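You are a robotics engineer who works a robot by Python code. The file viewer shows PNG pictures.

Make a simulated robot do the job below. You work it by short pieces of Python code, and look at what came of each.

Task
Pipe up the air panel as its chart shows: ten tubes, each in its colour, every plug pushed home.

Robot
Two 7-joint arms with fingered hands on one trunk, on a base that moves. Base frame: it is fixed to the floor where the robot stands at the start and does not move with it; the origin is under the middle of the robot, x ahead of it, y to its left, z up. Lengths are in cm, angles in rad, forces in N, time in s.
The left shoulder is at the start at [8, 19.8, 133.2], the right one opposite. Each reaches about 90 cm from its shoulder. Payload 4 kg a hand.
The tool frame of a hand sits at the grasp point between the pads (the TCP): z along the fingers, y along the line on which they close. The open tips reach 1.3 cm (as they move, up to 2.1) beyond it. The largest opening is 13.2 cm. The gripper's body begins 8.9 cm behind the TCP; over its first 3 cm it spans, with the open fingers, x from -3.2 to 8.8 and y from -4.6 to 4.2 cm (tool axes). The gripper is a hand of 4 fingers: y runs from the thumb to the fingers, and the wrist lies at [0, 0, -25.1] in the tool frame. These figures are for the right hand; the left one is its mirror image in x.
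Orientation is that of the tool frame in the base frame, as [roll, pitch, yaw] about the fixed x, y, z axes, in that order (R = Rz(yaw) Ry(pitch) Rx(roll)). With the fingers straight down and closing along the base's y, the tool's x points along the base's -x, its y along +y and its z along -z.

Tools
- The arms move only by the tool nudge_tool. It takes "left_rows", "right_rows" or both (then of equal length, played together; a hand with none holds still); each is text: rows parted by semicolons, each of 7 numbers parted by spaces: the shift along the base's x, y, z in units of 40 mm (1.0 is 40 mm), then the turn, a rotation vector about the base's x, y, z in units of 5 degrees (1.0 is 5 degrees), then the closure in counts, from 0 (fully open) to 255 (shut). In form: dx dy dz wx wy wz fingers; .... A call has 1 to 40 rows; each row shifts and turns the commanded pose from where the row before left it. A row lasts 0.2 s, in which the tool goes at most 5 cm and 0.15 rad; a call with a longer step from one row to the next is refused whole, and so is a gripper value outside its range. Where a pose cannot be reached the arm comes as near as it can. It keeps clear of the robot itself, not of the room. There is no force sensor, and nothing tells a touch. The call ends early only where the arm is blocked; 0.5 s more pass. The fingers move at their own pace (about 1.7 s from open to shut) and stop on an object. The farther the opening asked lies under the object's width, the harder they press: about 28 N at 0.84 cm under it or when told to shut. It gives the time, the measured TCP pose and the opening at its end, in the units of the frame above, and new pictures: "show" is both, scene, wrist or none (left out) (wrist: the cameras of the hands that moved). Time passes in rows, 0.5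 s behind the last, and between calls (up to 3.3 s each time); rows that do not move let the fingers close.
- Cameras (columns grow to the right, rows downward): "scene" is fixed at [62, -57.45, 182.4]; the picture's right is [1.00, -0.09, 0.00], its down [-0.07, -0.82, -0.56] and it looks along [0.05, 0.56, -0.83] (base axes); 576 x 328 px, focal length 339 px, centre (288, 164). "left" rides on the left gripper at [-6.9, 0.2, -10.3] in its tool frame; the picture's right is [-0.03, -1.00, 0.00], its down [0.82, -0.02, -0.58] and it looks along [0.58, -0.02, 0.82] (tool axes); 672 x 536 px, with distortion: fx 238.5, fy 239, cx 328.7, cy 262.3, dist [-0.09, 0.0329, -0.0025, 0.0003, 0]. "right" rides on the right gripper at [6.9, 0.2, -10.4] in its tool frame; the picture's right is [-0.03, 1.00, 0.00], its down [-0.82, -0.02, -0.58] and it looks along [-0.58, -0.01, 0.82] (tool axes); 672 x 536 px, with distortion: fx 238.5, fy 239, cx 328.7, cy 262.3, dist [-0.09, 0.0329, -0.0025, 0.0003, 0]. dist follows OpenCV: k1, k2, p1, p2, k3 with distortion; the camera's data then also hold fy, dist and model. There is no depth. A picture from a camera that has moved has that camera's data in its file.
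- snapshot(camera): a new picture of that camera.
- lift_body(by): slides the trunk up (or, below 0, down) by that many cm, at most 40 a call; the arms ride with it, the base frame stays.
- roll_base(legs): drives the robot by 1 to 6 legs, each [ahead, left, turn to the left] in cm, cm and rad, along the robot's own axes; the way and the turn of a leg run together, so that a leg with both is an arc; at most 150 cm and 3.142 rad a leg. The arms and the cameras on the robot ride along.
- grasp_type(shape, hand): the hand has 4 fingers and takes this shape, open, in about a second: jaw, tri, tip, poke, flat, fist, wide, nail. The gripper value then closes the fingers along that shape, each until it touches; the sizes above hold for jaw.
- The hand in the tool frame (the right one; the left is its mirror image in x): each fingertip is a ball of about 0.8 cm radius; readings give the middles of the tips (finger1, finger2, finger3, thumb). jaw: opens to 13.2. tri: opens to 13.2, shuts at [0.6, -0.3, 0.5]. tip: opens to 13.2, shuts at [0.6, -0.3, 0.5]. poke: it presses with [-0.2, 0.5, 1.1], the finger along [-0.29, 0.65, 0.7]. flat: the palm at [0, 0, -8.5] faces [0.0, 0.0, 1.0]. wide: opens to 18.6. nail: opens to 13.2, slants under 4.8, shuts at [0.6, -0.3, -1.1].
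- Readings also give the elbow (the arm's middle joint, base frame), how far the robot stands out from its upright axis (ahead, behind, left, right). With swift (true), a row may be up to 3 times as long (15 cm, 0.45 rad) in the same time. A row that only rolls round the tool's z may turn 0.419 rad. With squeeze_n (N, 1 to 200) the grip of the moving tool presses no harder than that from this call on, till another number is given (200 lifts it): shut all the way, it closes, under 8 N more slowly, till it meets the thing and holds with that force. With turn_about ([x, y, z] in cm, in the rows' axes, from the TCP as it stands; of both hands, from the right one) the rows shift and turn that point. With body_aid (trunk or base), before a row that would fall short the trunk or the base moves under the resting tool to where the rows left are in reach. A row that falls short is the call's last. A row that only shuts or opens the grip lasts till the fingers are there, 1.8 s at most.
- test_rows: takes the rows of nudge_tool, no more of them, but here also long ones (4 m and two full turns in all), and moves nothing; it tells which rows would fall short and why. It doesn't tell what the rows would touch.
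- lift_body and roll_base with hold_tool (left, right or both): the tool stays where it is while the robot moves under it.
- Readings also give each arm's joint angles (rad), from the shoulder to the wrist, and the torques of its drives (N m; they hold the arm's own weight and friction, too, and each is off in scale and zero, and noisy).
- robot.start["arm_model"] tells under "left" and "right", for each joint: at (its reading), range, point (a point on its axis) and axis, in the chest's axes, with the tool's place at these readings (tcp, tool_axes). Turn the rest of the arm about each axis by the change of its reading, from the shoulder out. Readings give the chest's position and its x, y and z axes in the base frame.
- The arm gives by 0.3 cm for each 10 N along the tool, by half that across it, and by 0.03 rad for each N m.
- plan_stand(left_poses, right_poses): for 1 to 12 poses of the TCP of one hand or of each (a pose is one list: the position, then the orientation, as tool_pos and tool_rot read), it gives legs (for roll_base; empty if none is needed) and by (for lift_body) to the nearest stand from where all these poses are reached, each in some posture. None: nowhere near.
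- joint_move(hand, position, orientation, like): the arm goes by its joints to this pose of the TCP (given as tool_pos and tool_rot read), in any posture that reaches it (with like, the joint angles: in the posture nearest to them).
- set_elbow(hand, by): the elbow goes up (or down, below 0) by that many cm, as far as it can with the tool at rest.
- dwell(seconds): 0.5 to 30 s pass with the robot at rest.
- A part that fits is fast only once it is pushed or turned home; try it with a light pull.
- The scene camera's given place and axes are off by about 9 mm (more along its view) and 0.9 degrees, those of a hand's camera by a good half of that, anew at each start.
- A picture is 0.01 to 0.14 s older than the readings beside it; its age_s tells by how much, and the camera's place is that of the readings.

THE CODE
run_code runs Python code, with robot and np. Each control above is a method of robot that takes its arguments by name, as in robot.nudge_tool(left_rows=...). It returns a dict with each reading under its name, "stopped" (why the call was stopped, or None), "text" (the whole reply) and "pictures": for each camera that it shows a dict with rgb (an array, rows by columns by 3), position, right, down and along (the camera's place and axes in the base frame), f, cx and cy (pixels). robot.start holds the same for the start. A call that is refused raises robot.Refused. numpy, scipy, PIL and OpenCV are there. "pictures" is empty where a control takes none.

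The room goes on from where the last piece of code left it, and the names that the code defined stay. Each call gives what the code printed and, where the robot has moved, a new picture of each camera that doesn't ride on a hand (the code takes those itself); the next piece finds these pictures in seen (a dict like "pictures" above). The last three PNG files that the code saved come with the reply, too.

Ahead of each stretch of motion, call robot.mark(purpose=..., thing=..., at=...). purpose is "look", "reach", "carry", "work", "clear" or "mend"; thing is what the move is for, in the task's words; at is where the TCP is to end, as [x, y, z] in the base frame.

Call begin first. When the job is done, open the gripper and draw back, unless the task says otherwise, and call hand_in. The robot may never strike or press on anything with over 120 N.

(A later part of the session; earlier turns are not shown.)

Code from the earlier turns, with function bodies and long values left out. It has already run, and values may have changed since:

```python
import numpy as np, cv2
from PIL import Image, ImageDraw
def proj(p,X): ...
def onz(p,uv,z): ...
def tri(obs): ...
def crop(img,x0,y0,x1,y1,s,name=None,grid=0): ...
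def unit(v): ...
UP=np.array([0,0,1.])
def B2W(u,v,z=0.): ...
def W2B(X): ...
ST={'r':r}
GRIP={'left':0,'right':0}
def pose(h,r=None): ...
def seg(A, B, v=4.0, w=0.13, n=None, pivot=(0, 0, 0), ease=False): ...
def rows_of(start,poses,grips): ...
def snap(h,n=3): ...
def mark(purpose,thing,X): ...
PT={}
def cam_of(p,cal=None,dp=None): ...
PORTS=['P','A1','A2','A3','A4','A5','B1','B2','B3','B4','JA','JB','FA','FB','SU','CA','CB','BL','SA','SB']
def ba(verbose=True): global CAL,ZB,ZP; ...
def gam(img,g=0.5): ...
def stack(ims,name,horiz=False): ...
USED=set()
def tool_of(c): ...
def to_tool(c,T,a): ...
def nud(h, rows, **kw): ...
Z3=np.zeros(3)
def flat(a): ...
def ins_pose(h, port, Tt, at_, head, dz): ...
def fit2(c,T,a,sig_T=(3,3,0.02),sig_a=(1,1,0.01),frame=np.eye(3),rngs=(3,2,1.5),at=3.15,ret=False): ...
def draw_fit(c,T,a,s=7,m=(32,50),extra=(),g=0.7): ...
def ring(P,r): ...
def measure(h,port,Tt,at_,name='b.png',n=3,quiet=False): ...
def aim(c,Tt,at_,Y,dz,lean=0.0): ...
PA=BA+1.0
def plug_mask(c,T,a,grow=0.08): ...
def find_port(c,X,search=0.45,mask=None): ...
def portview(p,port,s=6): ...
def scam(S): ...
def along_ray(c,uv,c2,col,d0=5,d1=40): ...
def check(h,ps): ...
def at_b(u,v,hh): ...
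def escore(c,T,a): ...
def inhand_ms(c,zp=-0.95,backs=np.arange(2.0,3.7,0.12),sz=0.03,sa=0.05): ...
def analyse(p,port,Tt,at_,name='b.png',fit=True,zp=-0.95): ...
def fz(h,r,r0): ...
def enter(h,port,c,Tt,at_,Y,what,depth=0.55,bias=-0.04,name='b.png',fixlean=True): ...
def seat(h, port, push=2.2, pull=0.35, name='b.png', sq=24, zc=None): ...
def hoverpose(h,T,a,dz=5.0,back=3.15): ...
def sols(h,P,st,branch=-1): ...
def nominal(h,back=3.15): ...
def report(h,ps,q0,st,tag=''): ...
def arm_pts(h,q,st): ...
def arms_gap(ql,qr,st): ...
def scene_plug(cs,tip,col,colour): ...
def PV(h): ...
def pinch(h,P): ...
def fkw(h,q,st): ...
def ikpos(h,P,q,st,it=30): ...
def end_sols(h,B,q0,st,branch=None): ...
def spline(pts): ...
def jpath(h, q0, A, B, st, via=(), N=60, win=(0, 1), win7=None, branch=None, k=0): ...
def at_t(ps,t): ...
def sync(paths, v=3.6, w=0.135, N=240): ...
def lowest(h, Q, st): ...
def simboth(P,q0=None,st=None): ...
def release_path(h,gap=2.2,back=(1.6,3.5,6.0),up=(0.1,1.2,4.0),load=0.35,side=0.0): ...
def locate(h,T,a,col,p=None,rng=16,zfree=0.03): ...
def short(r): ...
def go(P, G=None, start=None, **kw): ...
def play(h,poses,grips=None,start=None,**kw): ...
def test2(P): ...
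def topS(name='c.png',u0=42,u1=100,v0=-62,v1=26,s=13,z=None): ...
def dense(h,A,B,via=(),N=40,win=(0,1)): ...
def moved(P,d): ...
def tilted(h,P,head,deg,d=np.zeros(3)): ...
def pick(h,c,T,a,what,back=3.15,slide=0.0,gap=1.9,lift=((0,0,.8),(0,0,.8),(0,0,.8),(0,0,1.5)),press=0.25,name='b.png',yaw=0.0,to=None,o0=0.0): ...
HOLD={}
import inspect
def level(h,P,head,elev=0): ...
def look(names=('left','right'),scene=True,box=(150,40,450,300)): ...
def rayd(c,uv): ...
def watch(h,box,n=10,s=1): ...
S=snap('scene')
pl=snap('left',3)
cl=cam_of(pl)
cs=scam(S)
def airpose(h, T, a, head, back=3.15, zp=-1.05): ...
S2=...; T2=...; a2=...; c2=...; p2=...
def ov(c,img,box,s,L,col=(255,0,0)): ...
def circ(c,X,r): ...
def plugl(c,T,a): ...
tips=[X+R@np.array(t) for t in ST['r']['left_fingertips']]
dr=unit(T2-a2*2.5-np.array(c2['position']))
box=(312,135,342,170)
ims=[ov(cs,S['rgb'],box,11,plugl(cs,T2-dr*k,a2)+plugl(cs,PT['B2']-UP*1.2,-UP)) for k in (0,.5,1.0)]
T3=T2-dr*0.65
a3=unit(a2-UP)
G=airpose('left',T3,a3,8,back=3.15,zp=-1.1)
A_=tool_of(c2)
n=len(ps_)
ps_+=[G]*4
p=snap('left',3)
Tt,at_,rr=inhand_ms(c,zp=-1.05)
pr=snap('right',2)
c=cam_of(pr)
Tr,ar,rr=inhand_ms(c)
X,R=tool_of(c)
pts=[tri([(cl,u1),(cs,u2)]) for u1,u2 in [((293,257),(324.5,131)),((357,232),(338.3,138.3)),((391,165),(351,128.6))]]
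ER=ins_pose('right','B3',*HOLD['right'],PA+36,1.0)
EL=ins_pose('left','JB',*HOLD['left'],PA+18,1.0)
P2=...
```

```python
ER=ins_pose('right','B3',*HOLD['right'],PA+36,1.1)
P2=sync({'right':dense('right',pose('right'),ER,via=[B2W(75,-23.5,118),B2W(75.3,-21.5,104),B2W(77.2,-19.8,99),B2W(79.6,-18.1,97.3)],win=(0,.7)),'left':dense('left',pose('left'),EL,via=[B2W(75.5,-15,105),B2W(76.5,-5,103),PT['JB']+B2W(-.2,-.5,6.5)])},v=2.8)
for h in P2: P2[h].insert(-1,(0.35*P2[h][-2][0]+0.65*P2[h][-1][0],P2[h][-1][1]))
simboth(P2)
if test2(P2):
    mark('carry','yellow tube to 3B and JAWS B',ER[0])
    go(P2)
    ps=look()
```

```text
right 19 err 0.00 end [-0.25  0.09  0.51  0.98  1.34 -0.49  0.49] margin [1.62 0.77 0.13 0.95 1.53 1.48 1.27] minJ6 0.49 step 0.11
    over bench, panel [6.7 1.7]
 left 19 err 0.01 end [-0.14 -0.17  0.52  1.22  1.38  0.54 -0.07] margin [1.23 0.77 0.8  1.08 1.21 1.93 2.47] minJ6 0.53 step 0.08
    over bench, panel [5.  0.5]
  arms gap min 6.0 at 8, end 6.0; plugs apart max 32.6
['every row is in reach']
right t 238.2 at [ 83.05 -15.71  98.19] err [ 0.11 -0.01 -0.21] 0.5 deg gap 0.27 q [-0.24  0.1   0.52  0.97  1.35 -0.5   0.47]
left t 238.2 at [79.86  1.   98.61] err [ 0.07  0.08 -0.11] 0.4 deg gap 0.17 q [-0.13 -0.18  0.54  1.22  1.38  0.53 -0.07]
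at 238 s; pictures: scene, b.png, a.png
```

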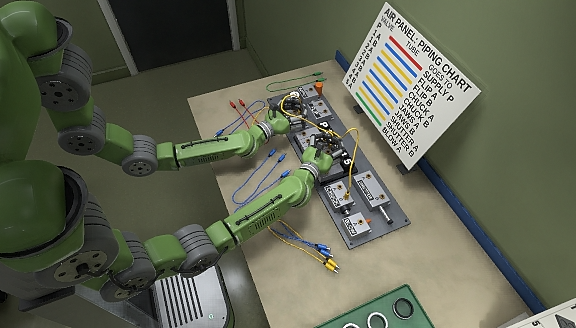

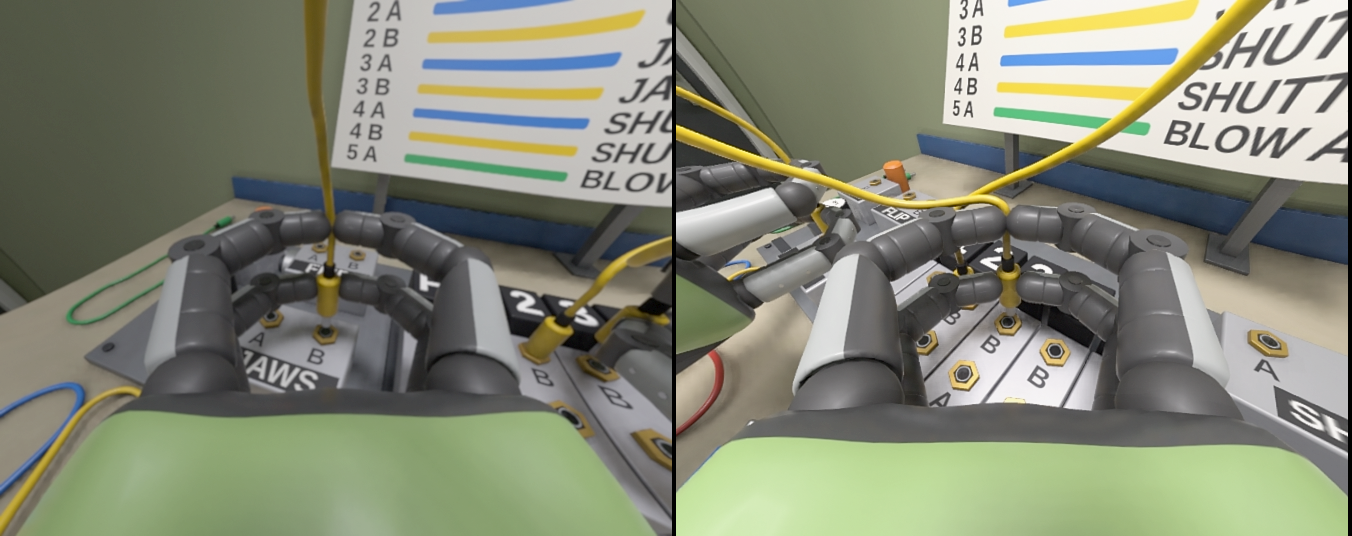

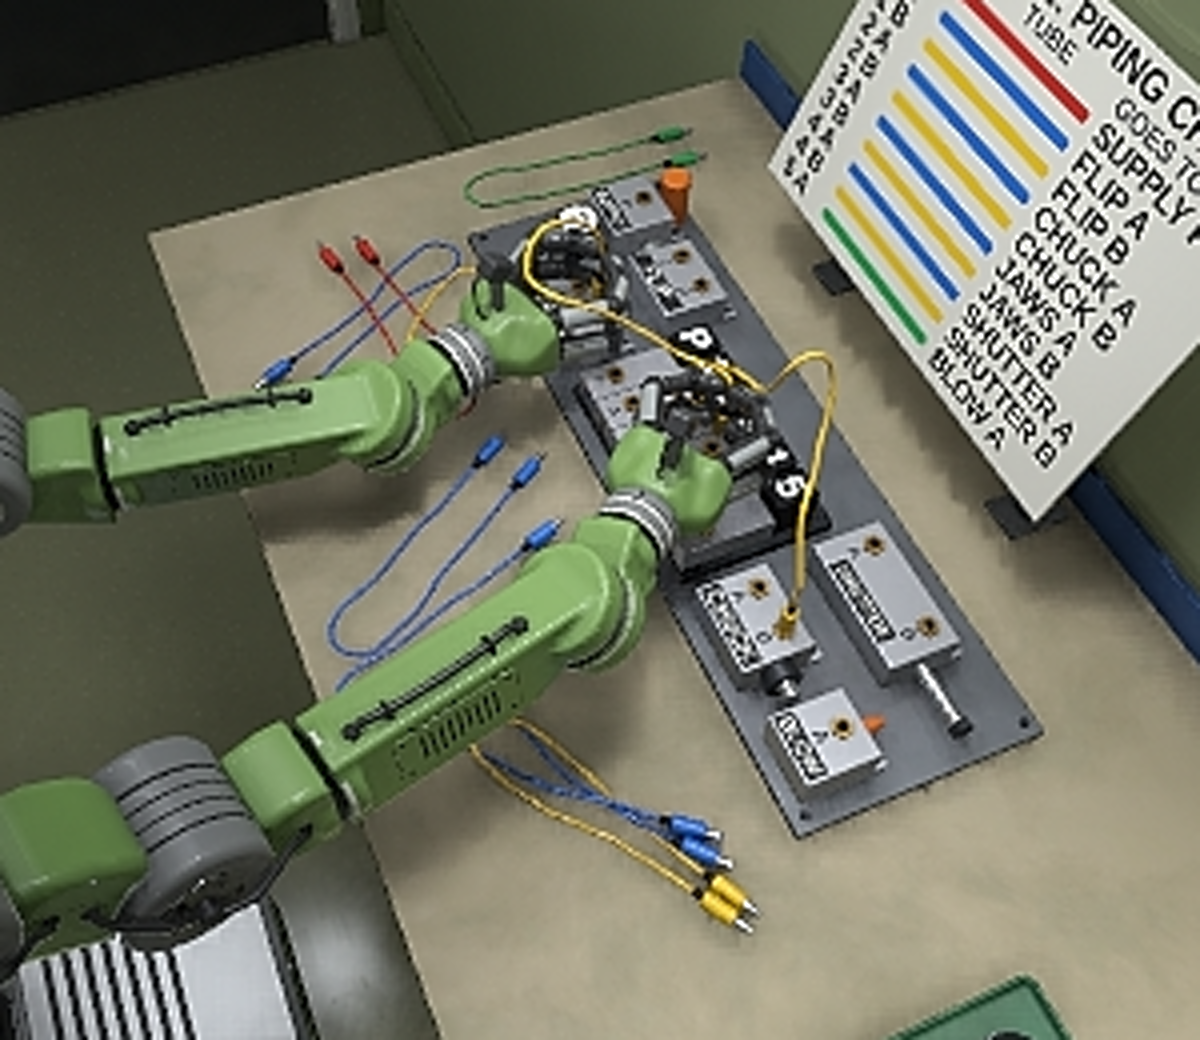

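```python
aR=analyse(ps['right'],'B3',*HOLD['right'],name='a.png',zp=-0.9)
aL=analyse(ps['left'],'JB',*HOLD['left'],name='c.png')
stack([Image.open('a.png'),Image.open('c.png')],'b.png',True)
import os;os.remove('a.png');os.remove('c.png')
for q in (pl,p2,ps['left']):
    c=cam_of(q);print([(n,W2B(f[0]-PT[n])[:2].round(2).tolist(),round(f[1],2)) for n in PORTS if n not in USED and 0<proj(c,PT[n])[0]<672 and 0<proj(c,PT[n])[1]<400 for f in [find_port(c,PT[n])] if f[1]>.88])
```

```text
tip in tool [-4.44  0.04 -0.62] axis [-0.99  0.03  0.12] res [-0.3   0.    0.18 -0.06  0.08  0.01]
 port seen [-0.1   0.08] 0.90 others [array([-0.12,  0.06]), array([-0.14,  0.07])] | tip-port fwd 0.07 left -0.24 up 0.84 | lean fwd -0.1 left -0.6
tip in tool [ 4.74  0.05 -1.16] axis [ 1.    0.03 -0.04] res [-0.11  0.65 -0.01  0.   -0.01  0.04]
 port seen [0.27 0.19] 0.92 others [] | tip-port fwd -0.31 left -0.00 up 0.99 | lean fwd -0.7 left 0.5
[('A4', [0.42, 0.13], 0.89)]
[('A3', [0.31, 0.26], 0.93), ('A4', [0.31, 0.24], 0.94), ('A5', [0.31, 0.21], 0.94), ('B4', [0.35, 0.25], 0.91), ('CA', [0.34, 0.16], 0.93)]
[]
at 238 s; pictures: b.png
```

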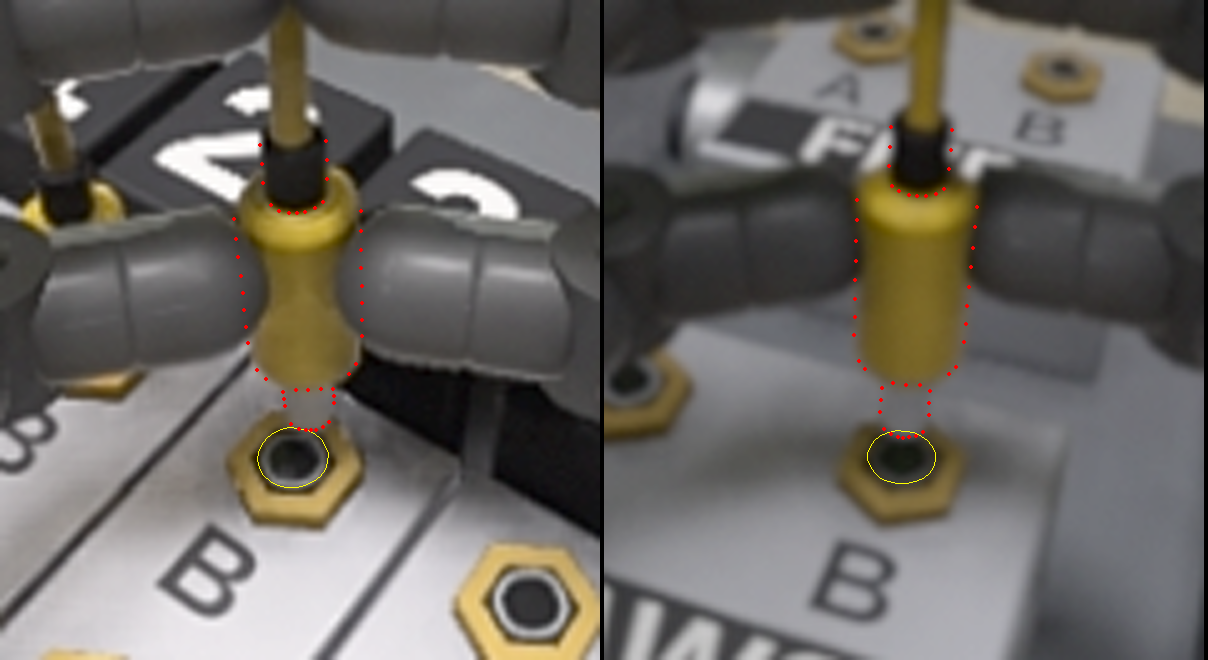

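```python
c,Tt,at_,Y=aR;HOLD['right']=(Tt,at_)
p=enter('right','B3',c,Tt,at_,Y,'yellow plug into 3B',bias=-0.03)
```

```text
right t 239.6 at [ 82.82 -15.71  97.62] err [ 0.03 -0.12  0.89] 0.5 deg gap 0.27 q [-0.25  0.11  0.48  0.98  1.4  -0.48  0.42]
 force [ -0.34   1.3  -10.05]
at 240 s; pictures: scene, b.png
```

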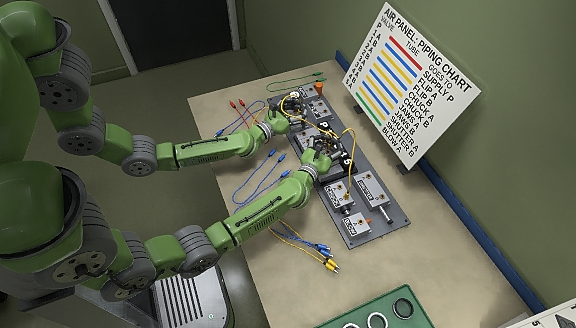

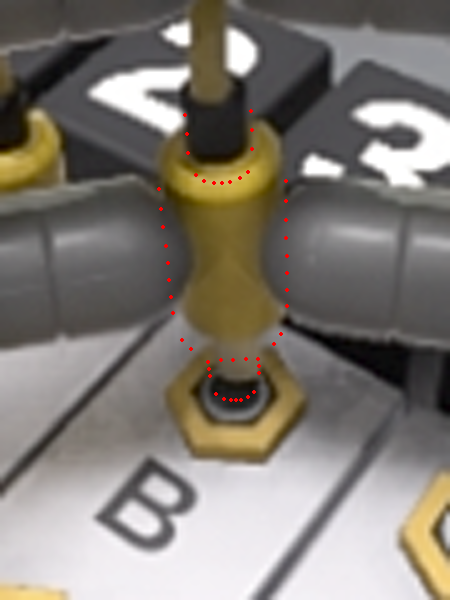

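```python
c=cam_of(p);X,R=tool_of(c)
Y,sc,_=find_port(c,PT['B3'],mask=None);print('port',W2B(Y-PT['B3']),sc, W2B(aR[3]-PT['B3']))
ims=[]
for zp in (-0.9,-0.7,-0.5,-0.3):
    Tt,at_,rr=inhand_ms(c,zp=zp,sa=0.08);T=X+R@Tt;d=T-aR[3];f_=flat(R[:,2])
    print(zp,Tt,at_,rr,'fwd %.2f left %.2f up %.2f'%(d@f_,d@np.cross(UP,f_),d[2]))
    ims.append(draw_fit(c,T,R@at_,s=5,m=(28,60),extra=[ring(aR[3],.45)]))
stack(ims,'b.png',True);print(ST['r']['right_fingertips'])
```

```text
port [0.01 0.1  0.  ] 0.8218505382537842 [-0.1   0.08  0.  ]
-0.9 [-4.81  0.04 -0.75] [-1.    0.03  0.05] [ 0.08  0.12 -0.01 -0.21  0.36 -0.15] fwd -0.12 left -0.07 up -0.16
-0.7 [-4.99  0.12 -0.6 ] [-1.    0.05  0.03] [-0.2   0.58 -0.06 -0.1   0.24 -0.15] fwd 0.00 left -0.14 up -0.36
-0.5 [-5.17  0.06 -0.46] [-1.    0.04  0.01] [-0.18 -0.12 -0.09 -0.14  0.16 -0.13] fwd 0.12 left -0.08 up -0.56
-0.3 [-5.34  0.08 -0.32] [-1.    0.04 -0.01] [-0.    0.29 -0.12 -0.04  0.04 -0.1 ] fwd 0.23 left -0.10 up -0.74
[[1.75, 0.69, -1.06], [-1.8, 1.09, -1.22], [-1.86, -1.12, -1.18], [1.8, -0.77, -1.06]]
at 240 s; pictures: b.png
```

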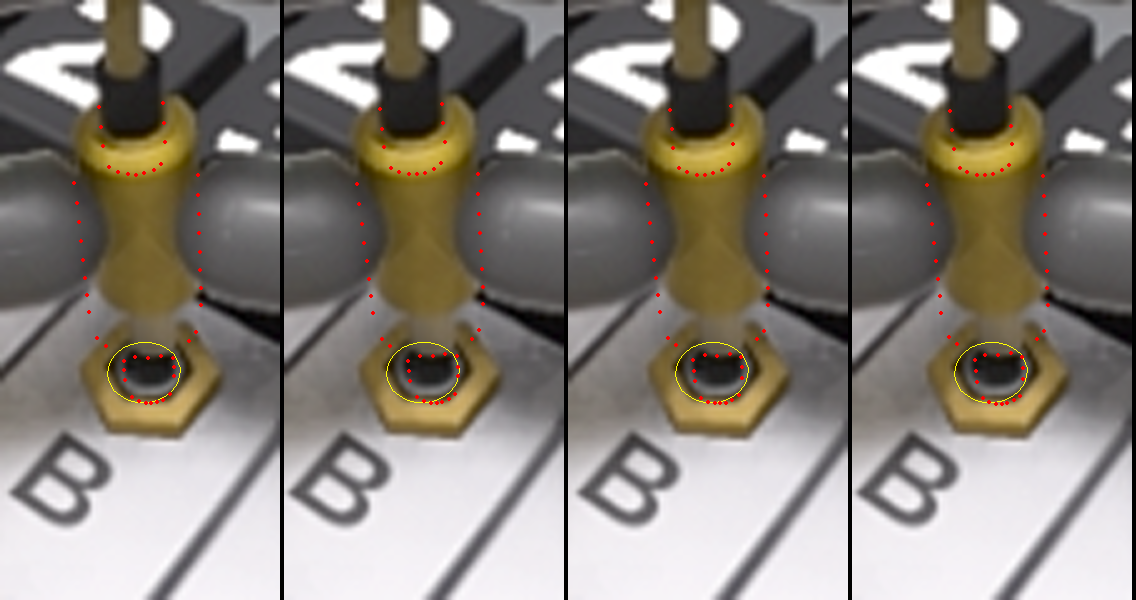

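```python
stack([crop(gam(q['rgb'],.7),312,248,356,330,11,grid=5) for q in (ps['right'],p)],'b.png',True)
S=snap('scene');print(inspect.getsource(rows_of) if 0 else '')
crop(S['rgb'],312,130,342,165,16,grid=5).save('a.png')
```

```text
at 240 s; pictures: b.png, a.png
```

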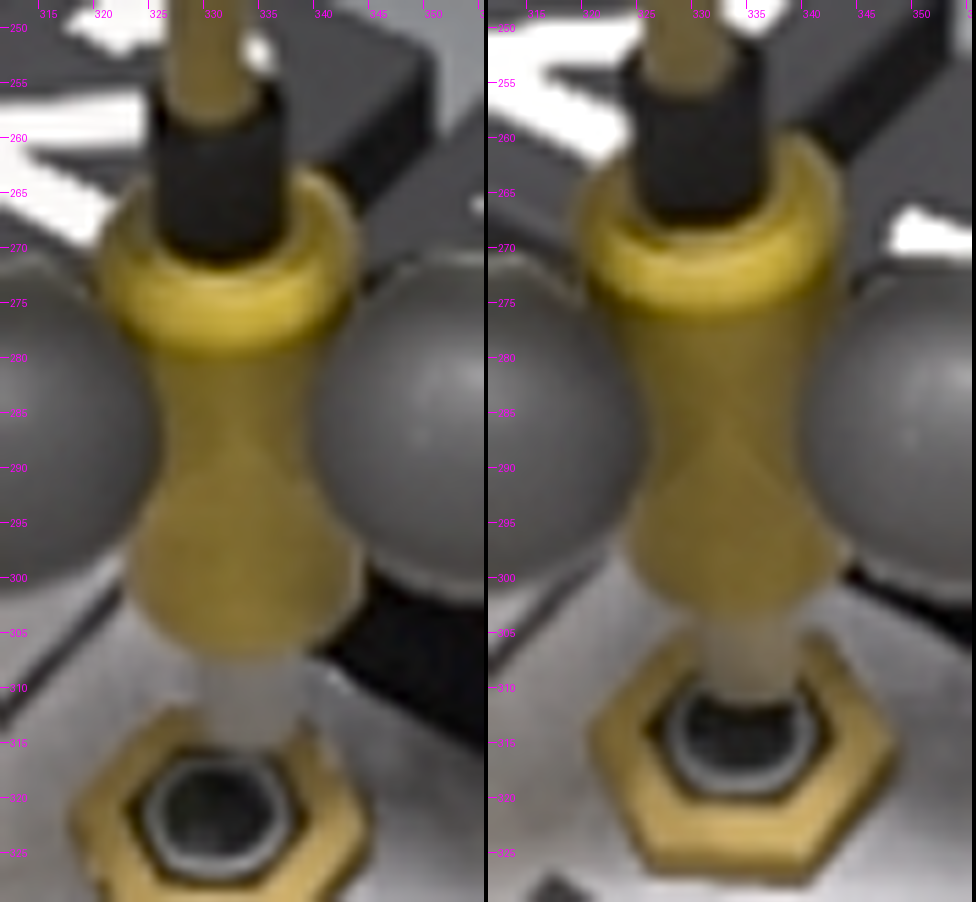

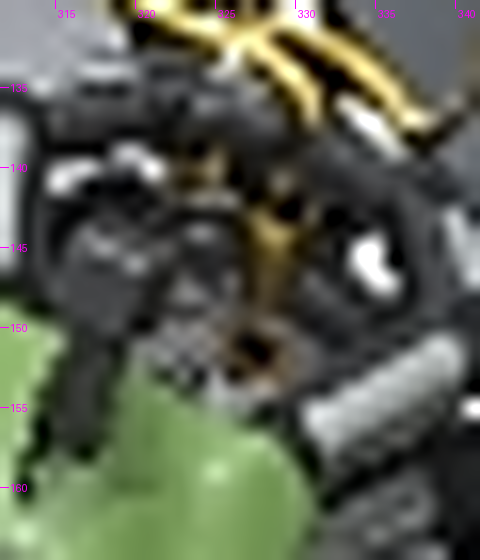

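```python
from scipy.optimize import least_squares
f_=flat(R[:,2]);l_=np.cross(UP,f_)
Yh=onz(c,(334.6,313.3),ZP);T=onz(c,(335.3,311.6),ZP)+f_*0.28
def res(x):
    a=unit(-UP+f_*x[0]+l_*x[1]);n=unit(np.cross(l_,a));n=n if n@f_<0 else -n
    return np.r_[proj(c,T-3.8*a+n*0.33)-[331,268.4],proj(c,T-1.2*a+n*0.6)[1]-303.8]
s=least_squares(res,[0,0]);print(s.x,s.fun);a=unit(-UP+f_*s.x[0]+l_*s.x[1])
Tt,at_=to_tool(c,T,a);print(Tt,at_,'z at pinch',Tt[2]-at_[2]*(Tt[0]+1.8)/at_[0],'tip-hole',(T-Yh)@f_,(T-Yh)@l_,W2B(Yh-PT['B3']))
draw_fit(c,T,a,s=8,m=(35,50),extra=[ring(Yh,.45)]).save('b.png')
```

```text
[ 0.   -0.03] [-0.   -0.03  0.08]
[-4.56  0.09 -0.13] [-0.99  0.05  0.12] z at pinch -0.4637564260807646 tip-hole 0.40759390615077934 -0.044611648371412994 [0.03 0.09 0.01]
at 240 s; pictures: b.png
```

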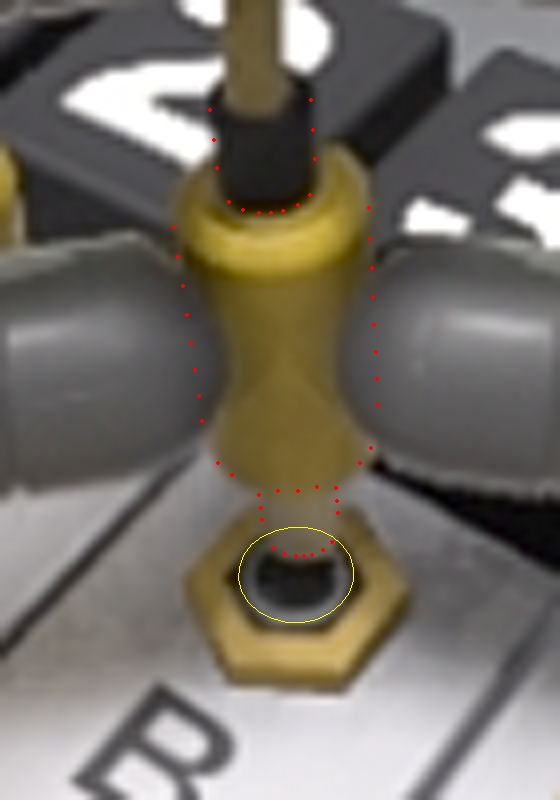

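```python
HOLD['right']=(Tt,at_)
mark('mend','yellow plug into 3B',X-f_*0.4-UP*0.5)
d=-f_*0.41+l_*0.03
r=nud('right',[(UP*0.6,Z3,255),(UP*0.55+d*0.3,Z3,255),(d*0.7,Z3,255),(-UP*0.25,Z3,255),(-UP*0.3,Z3,255),(-UP*0.25,Z3,255)]);print(fz('right',r,ST['r0']))
p=snap('right',2);c=cam_of(p);X,R=tool_of(c);print(W2B(X+R@Tt-Yh))
draw_fit(c,X+R@Tt,R@at_,s=8,m=(35,50)).save('b.png')
```

```text
right t 241.2 None at B [ 82.36 -16.06  97.47] gap 0.27 tq [-1.03, 11.16, 10.33, 5.27, 0.35, 0.17, 0.02]
[ 0.48  1.18 -2.98]
[-0.18 -0.23 -0.12]
at 241 s; pictures: scene, b.png
```

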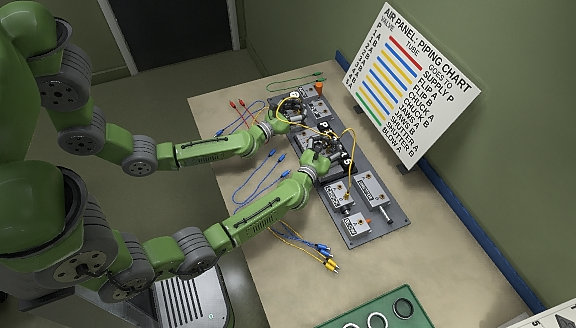

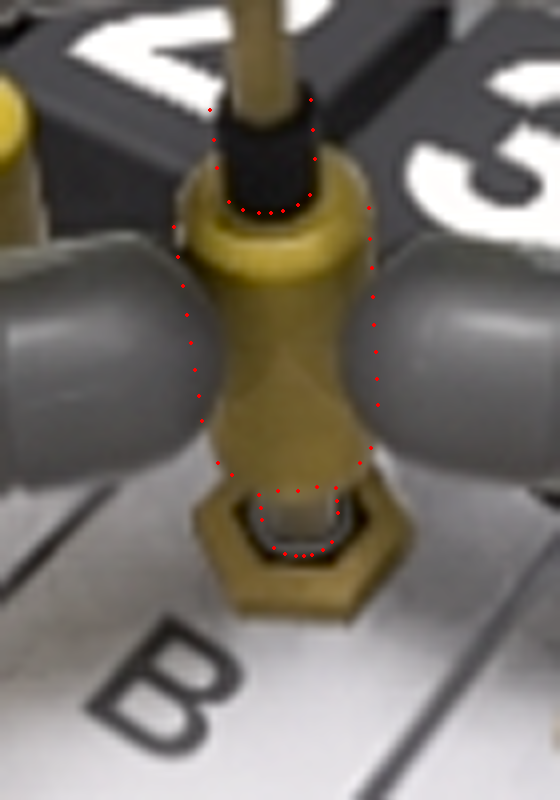

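```python
mark('work','yellow plug into 3B',X-UP*1.0)
p=seat('right','B3',push=2.15,pull=0.35,zc=97.08);print(ST['r']['right_fingertips'])
```

```text
right t 243.0 None at B [ 82.38 -16.15  96.42] gap 0.12 tq [0.28, 0.5, -0.48, -3.17, -1.25, -0.48, 0.19]
 push force [  1.25  -0.62 -19.41] went 0.67 give 1.48
right t 244.1 None at B [ 82.35 -16.12  96.45] gap 0.09 tq [-1.9, 17.23, 17.31, 11.37, 1.5, 0.57, 0.11]
 pull force [-3.97  0.94  9.12] rose 0.11
[[1.84, 0.5, -1.1], [-1.82, 1.13, -1.06], [-1.81, -1.24, -1.1], [1.76, -0.69, -1.03]]
at 244 s; pictures: scene, b.png
```

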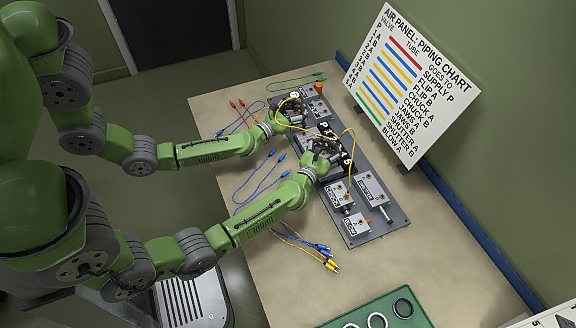

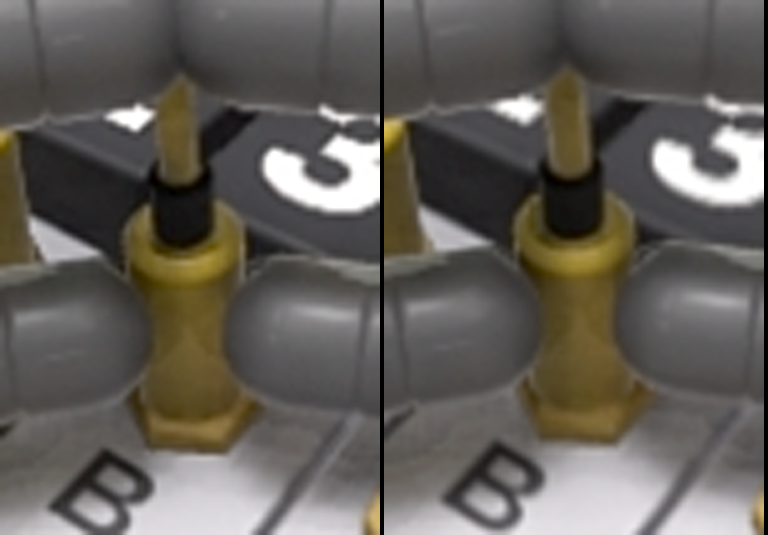

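```python
USED.add('B3')
S_,ps_,gs=release_path('right',load=0.45,back=(1.6,3.5,6.5),up=(0.1,0.8,2.5))
mark('clear','yellow plug in 3B',ps_[-1][0])
play('right',ps_,gs,start=S_,squeeze_n=5)
ps=look(scene=False)
aL=analyse(ps['left'],'JB',*HOLD['left'],name='c.png')
stack([crop(gam(ps['right']['rgb'],.7),260,190,400,310,5),crop(gam(ps['left']['rgb'],.7),500,270,640,390,5)],'a.png',True)
```

```text
right t 247.1 at [ 77.22 -19.84  99.17] err [0.06 0.2  0.22] 0.4 deg gap 2.29 q [-0.18 -0.19  0.67  1.19  1.29 -0.6   0.6 ]
tip in tool [ 4.74  0.05 -1.16] axis [ 1.    0.03 -0.04] res [ 0.09  0.63  0.03 -0.    0.02  0.04]
 port seen [0.28 0.18] 0.93 others [] | tip-port fwd -0.35 left -0.01 up 1.02 | lean fwd -0.7 left 0.4
at 247 s; pictures: scene, b.png, c.png, a.png
```

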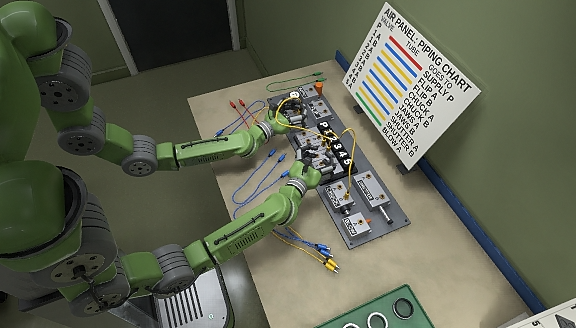

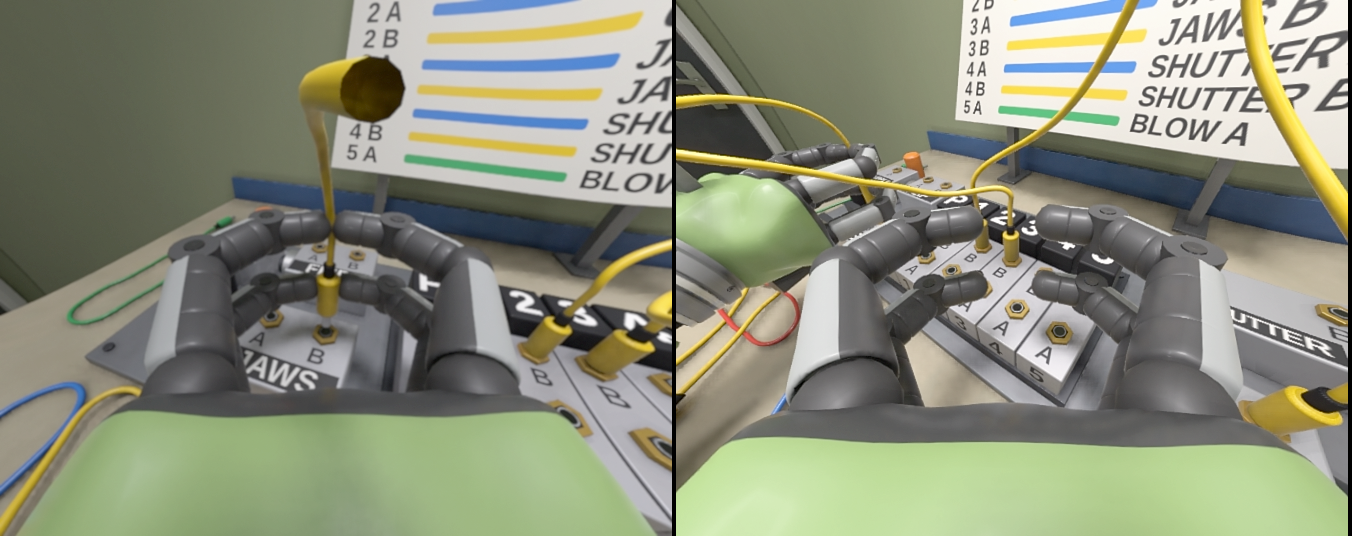

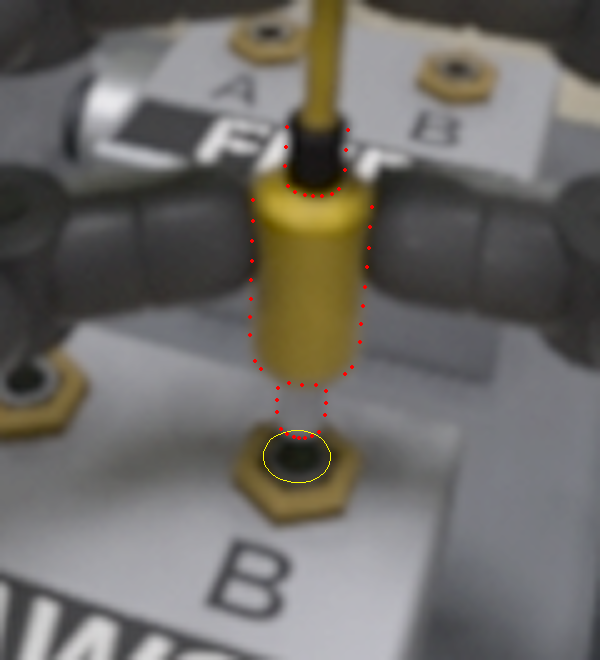

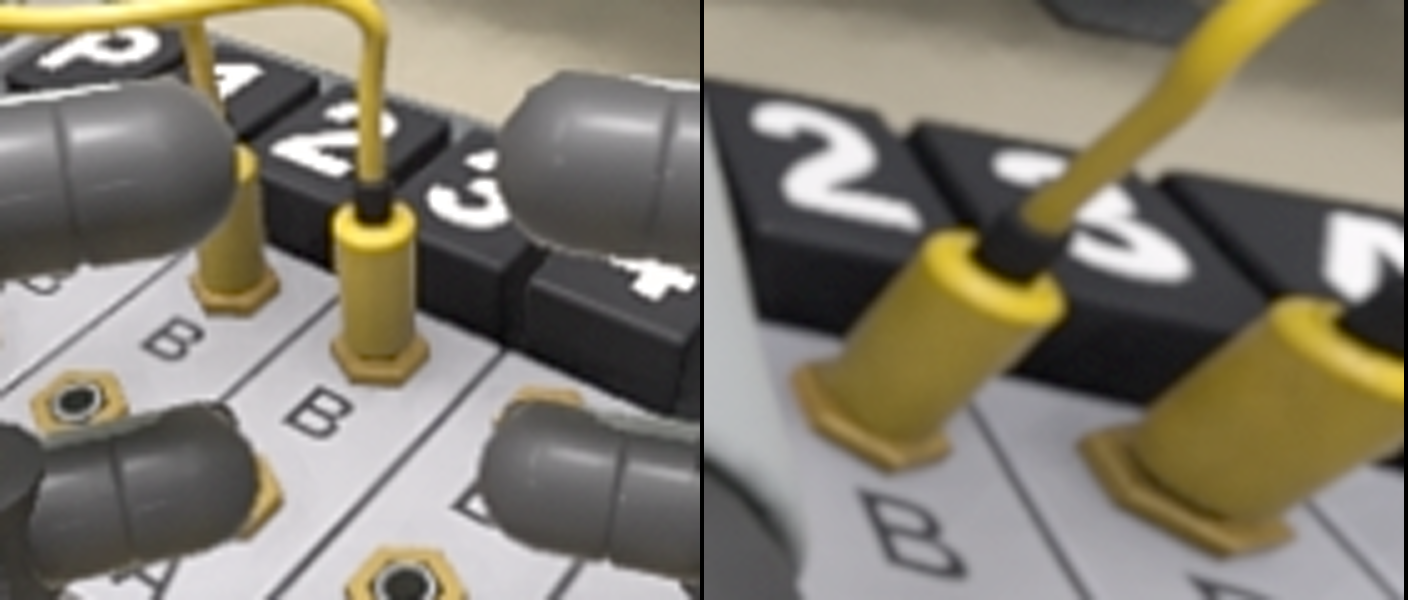

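```python
def enter2(h,port,c,Tt,at_,Y,what,depth=0.55,extra=0.12,name='b.png'):
    X,R=tool_of(c);ST['r0']=ST['r'];d=X+R@Tt-Y
    dr=unit(R@Tt+X-np.array(c['position']));dr=dr/abs(dr[2]);hz=np.r_[dr[:2],0]
    B=Y-R@Tt;h0=min(0.45,d[2]-0.1)
    ps=[(B-dr*h0,R),(B-dr*h0*0.45,R),(B+dr*extra,R),(B+hz*extra*0.5-UP*(depth+extra)/2,R),(B-UP*depth,R)]
    mark('work',what,B-UP*1.2)
    r=play(h,ps,255,start=(X,R));print(' force',fz(h,r,ST['r0']));ST['zc']=ps[-1][0][2]
    p=snap(h,2);cc=cam_of(p);X,R=tool_of(cc);print(' tip-port',W2B(X+R@Tt-Y))
    draw_fit(cc,X+R@Tt,R@at_,s=7,m=(40,50)).save(name);return p
def height(p,port,name=None):
    c=cam_of(p);out=[]
    for z0 in (0,0.3,0.6):
        T,a,rr=fit2(c,PT[port]+UP*(z0-1.2),-UP,sig_T=(.08,.08,.5),sig_a=(.02,.02,.02));out.append((escore(c,T,a),T[2]+1.2-ZP,T,a))
    out.sort(key=lambda q:-q[0]);print(port,'gap under body %.2f'%out[0][1],W2B(out[0][2]-PT[port])[:2]);return draw_fit(c,out[0][2],out[0][3],s=7,m=(28,36))
stack([height(ps['right'],'B3'),height(ps['left'],'B2'),height(ps['left'],'B3')],'a.png',True)
c,Tt,at_,Y=aL;HOLD['left']=(Tt,at_)
p=enter2('left','JB',c,Tt,at_,Y,'yellow plug into JAWS B')
```

```text
B3 gap under body 0.11 [0.05 0.08]
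B2 gap under body 0.12 [0.32 0.04]
B3 gap under body 0.19 [ 0.2 -0.1]
left t 248.3 at [79.98  0.95 97.47] err [-0.13 -0.14  0.29] 0.1 deg gap 0.17 q [-0.13 -0.14  0.48  1.2   1.31  0.53  0.01]
 force [-0.25  0.21 -4.35]
 tip-port [ 0.04 -0.14 -0.28]
at 249 s; pictures: scene, a.png, b.png
```

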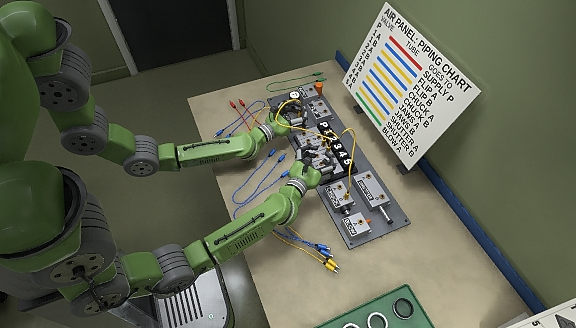

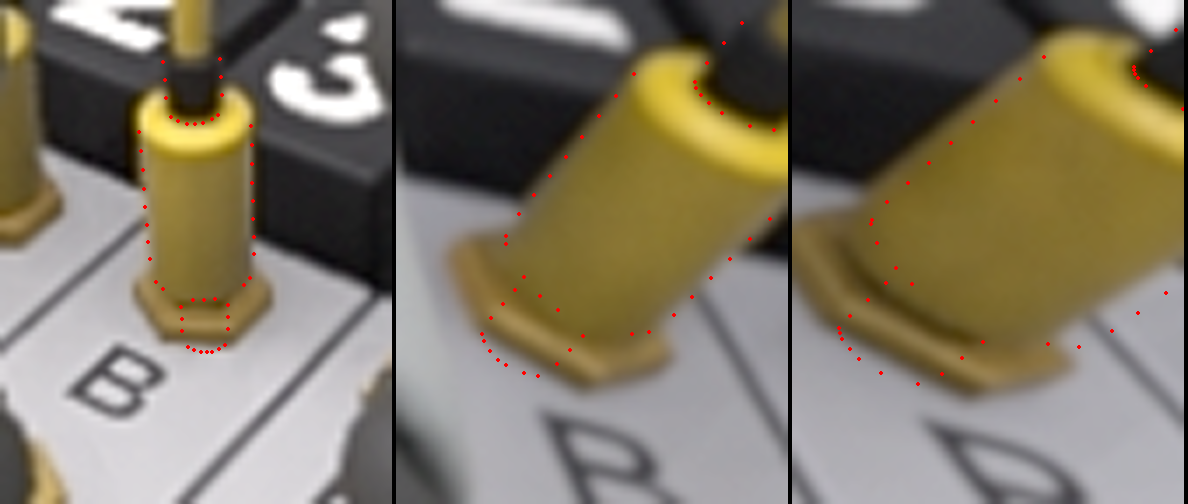

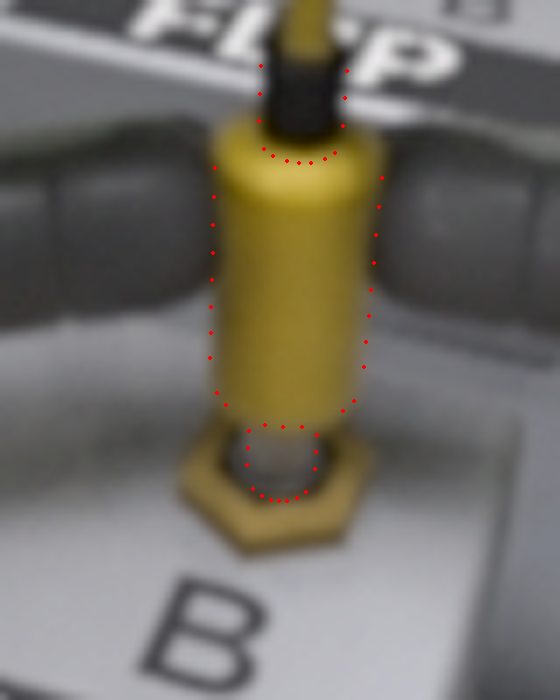

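```python
p=seat('left','JB',push=2.2,pull=0.12,zc=ST['zc']);print(ST['r']['left_fingertips'])
```

```text
left t 250.6 None at B [80.17  0.94 96.61] gap 0.02 tq [0.58, 0.79, -2.09, -2.94, 1.6, -0.64, 0.1]
 push force [  1.74  -0.79 -20.11] went 0.62 give 1.58
left t 251.6 None at B [80.1   0.96 96.65] gap 0.02 tq [2.91, 11.5, 10.77, 7.99, -0.44, 0.33, -0.02]
 pull force [-0.72  2.28  0.97] rose 0.02
[[-1.82, 0.29, -1.18], [1.82, 1.12, -1.23], [1.85, -1.03, -1.18], [-1.77, -0.52, -1.28]]
at 252 s; pictures: scene, b.png
```

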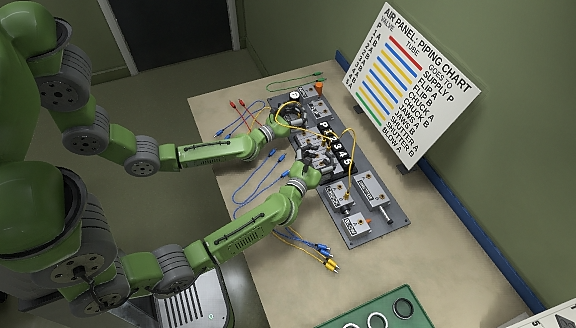

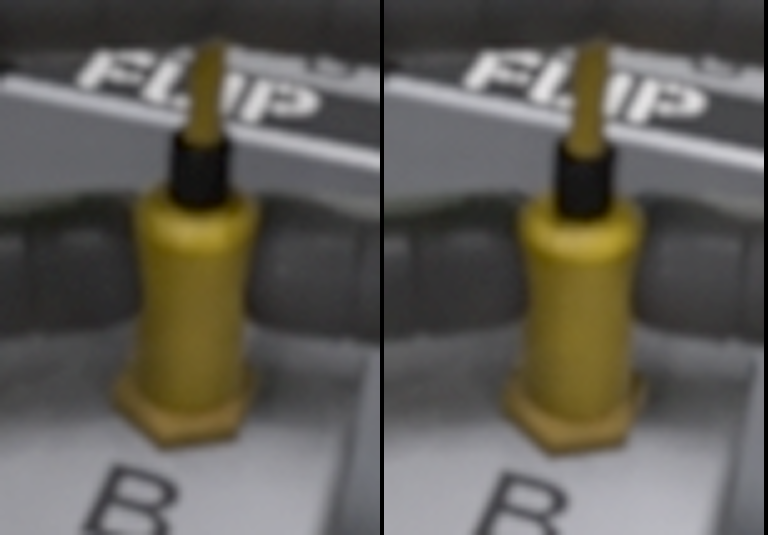

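```python
z0=tool_of(cam_of(p))[0][2]
r=nud('left',[(UP*0.15,Z3,255),(UP*0.15,Z3,255)]);F=fz('left',r,ST['r0']);p=snap('left',2);z1=tool_of(cam_of(p))[0][2];print(F,z1-z0)
portview(p,'JB',5).save('c.png')
if z1-z0<0.25 and F[2]>2.5:
    USED.add('JB')
    S_,ps_,gs=release_path('left',load=0.35,back=(1.6,4,7.5),up=(0.1,0.5,1.5))
    mark('clear','yellow plug in JAWS B',ps_[-1][0])
    play('left',ps_,gs,start=S_,squeeze_n=5)
    ps=look()
```

```text
left t 252.5 None at B [80.01  1.17 96.74] gap 0.02 tq [2.39, 17.62, 16.8, 12.87, -1.64, 0.33, 0.03]
[-0.24  1.84 10.71] 0.38797077284428383
at 253 s; pictures: scene, c.png
```

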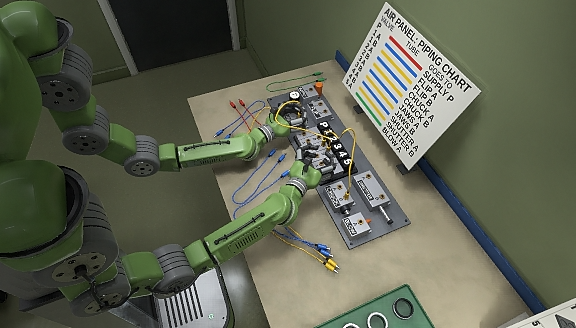

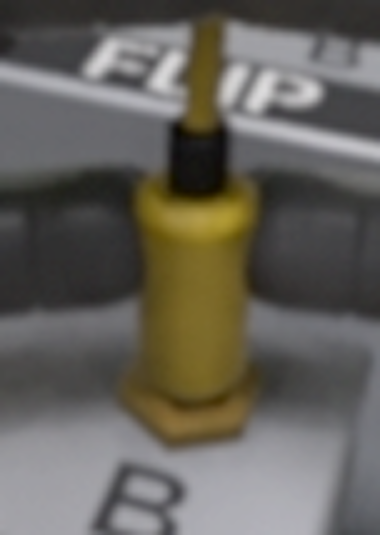

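```python
mark('work','yellow plug into JAWS B',pose('left')[0]-UP*0.2)
r=nud('left',[(-UP*0.45,Z3,255)]*4);print(fz('left',r,ST['r0']));p1=snap('left',2)
USED.add('JB')
S_,ps_,gs=release_path('left',load=-1.25,back=(1.6,4,7.5),up=(0.1,0.5,1.5))
mark('clear','yellow plug in JAWS B',ps_[-1][0])
play('left',ps_,gs,start=S_,squeeze_n=5)
ps=look()
stack([portview(q,'JB',5) for q in (p,p1,ps['left'])]+[portview(ps['right'],'B3',5)],'c.png',True)
```

```text
left t 253.7 None at B [80.21  1.02 96.5 ] gap 0.02 tq [1.06, 2.7, 1.62, -0.43, 1.23, -0.47, 0.02]
[  0.58  -0.33 -15.08]
left t 255.7 at [72.87 -1.39 97.91] err [-0.24 -0.01 -0.09] 0.9 deg gap 2.31 q [-0.24 -0.4   0.57  1.39  1.35  0.65 -0.1 ]
at 256 s; pictures: scene, b.png, a.png, c.png
```

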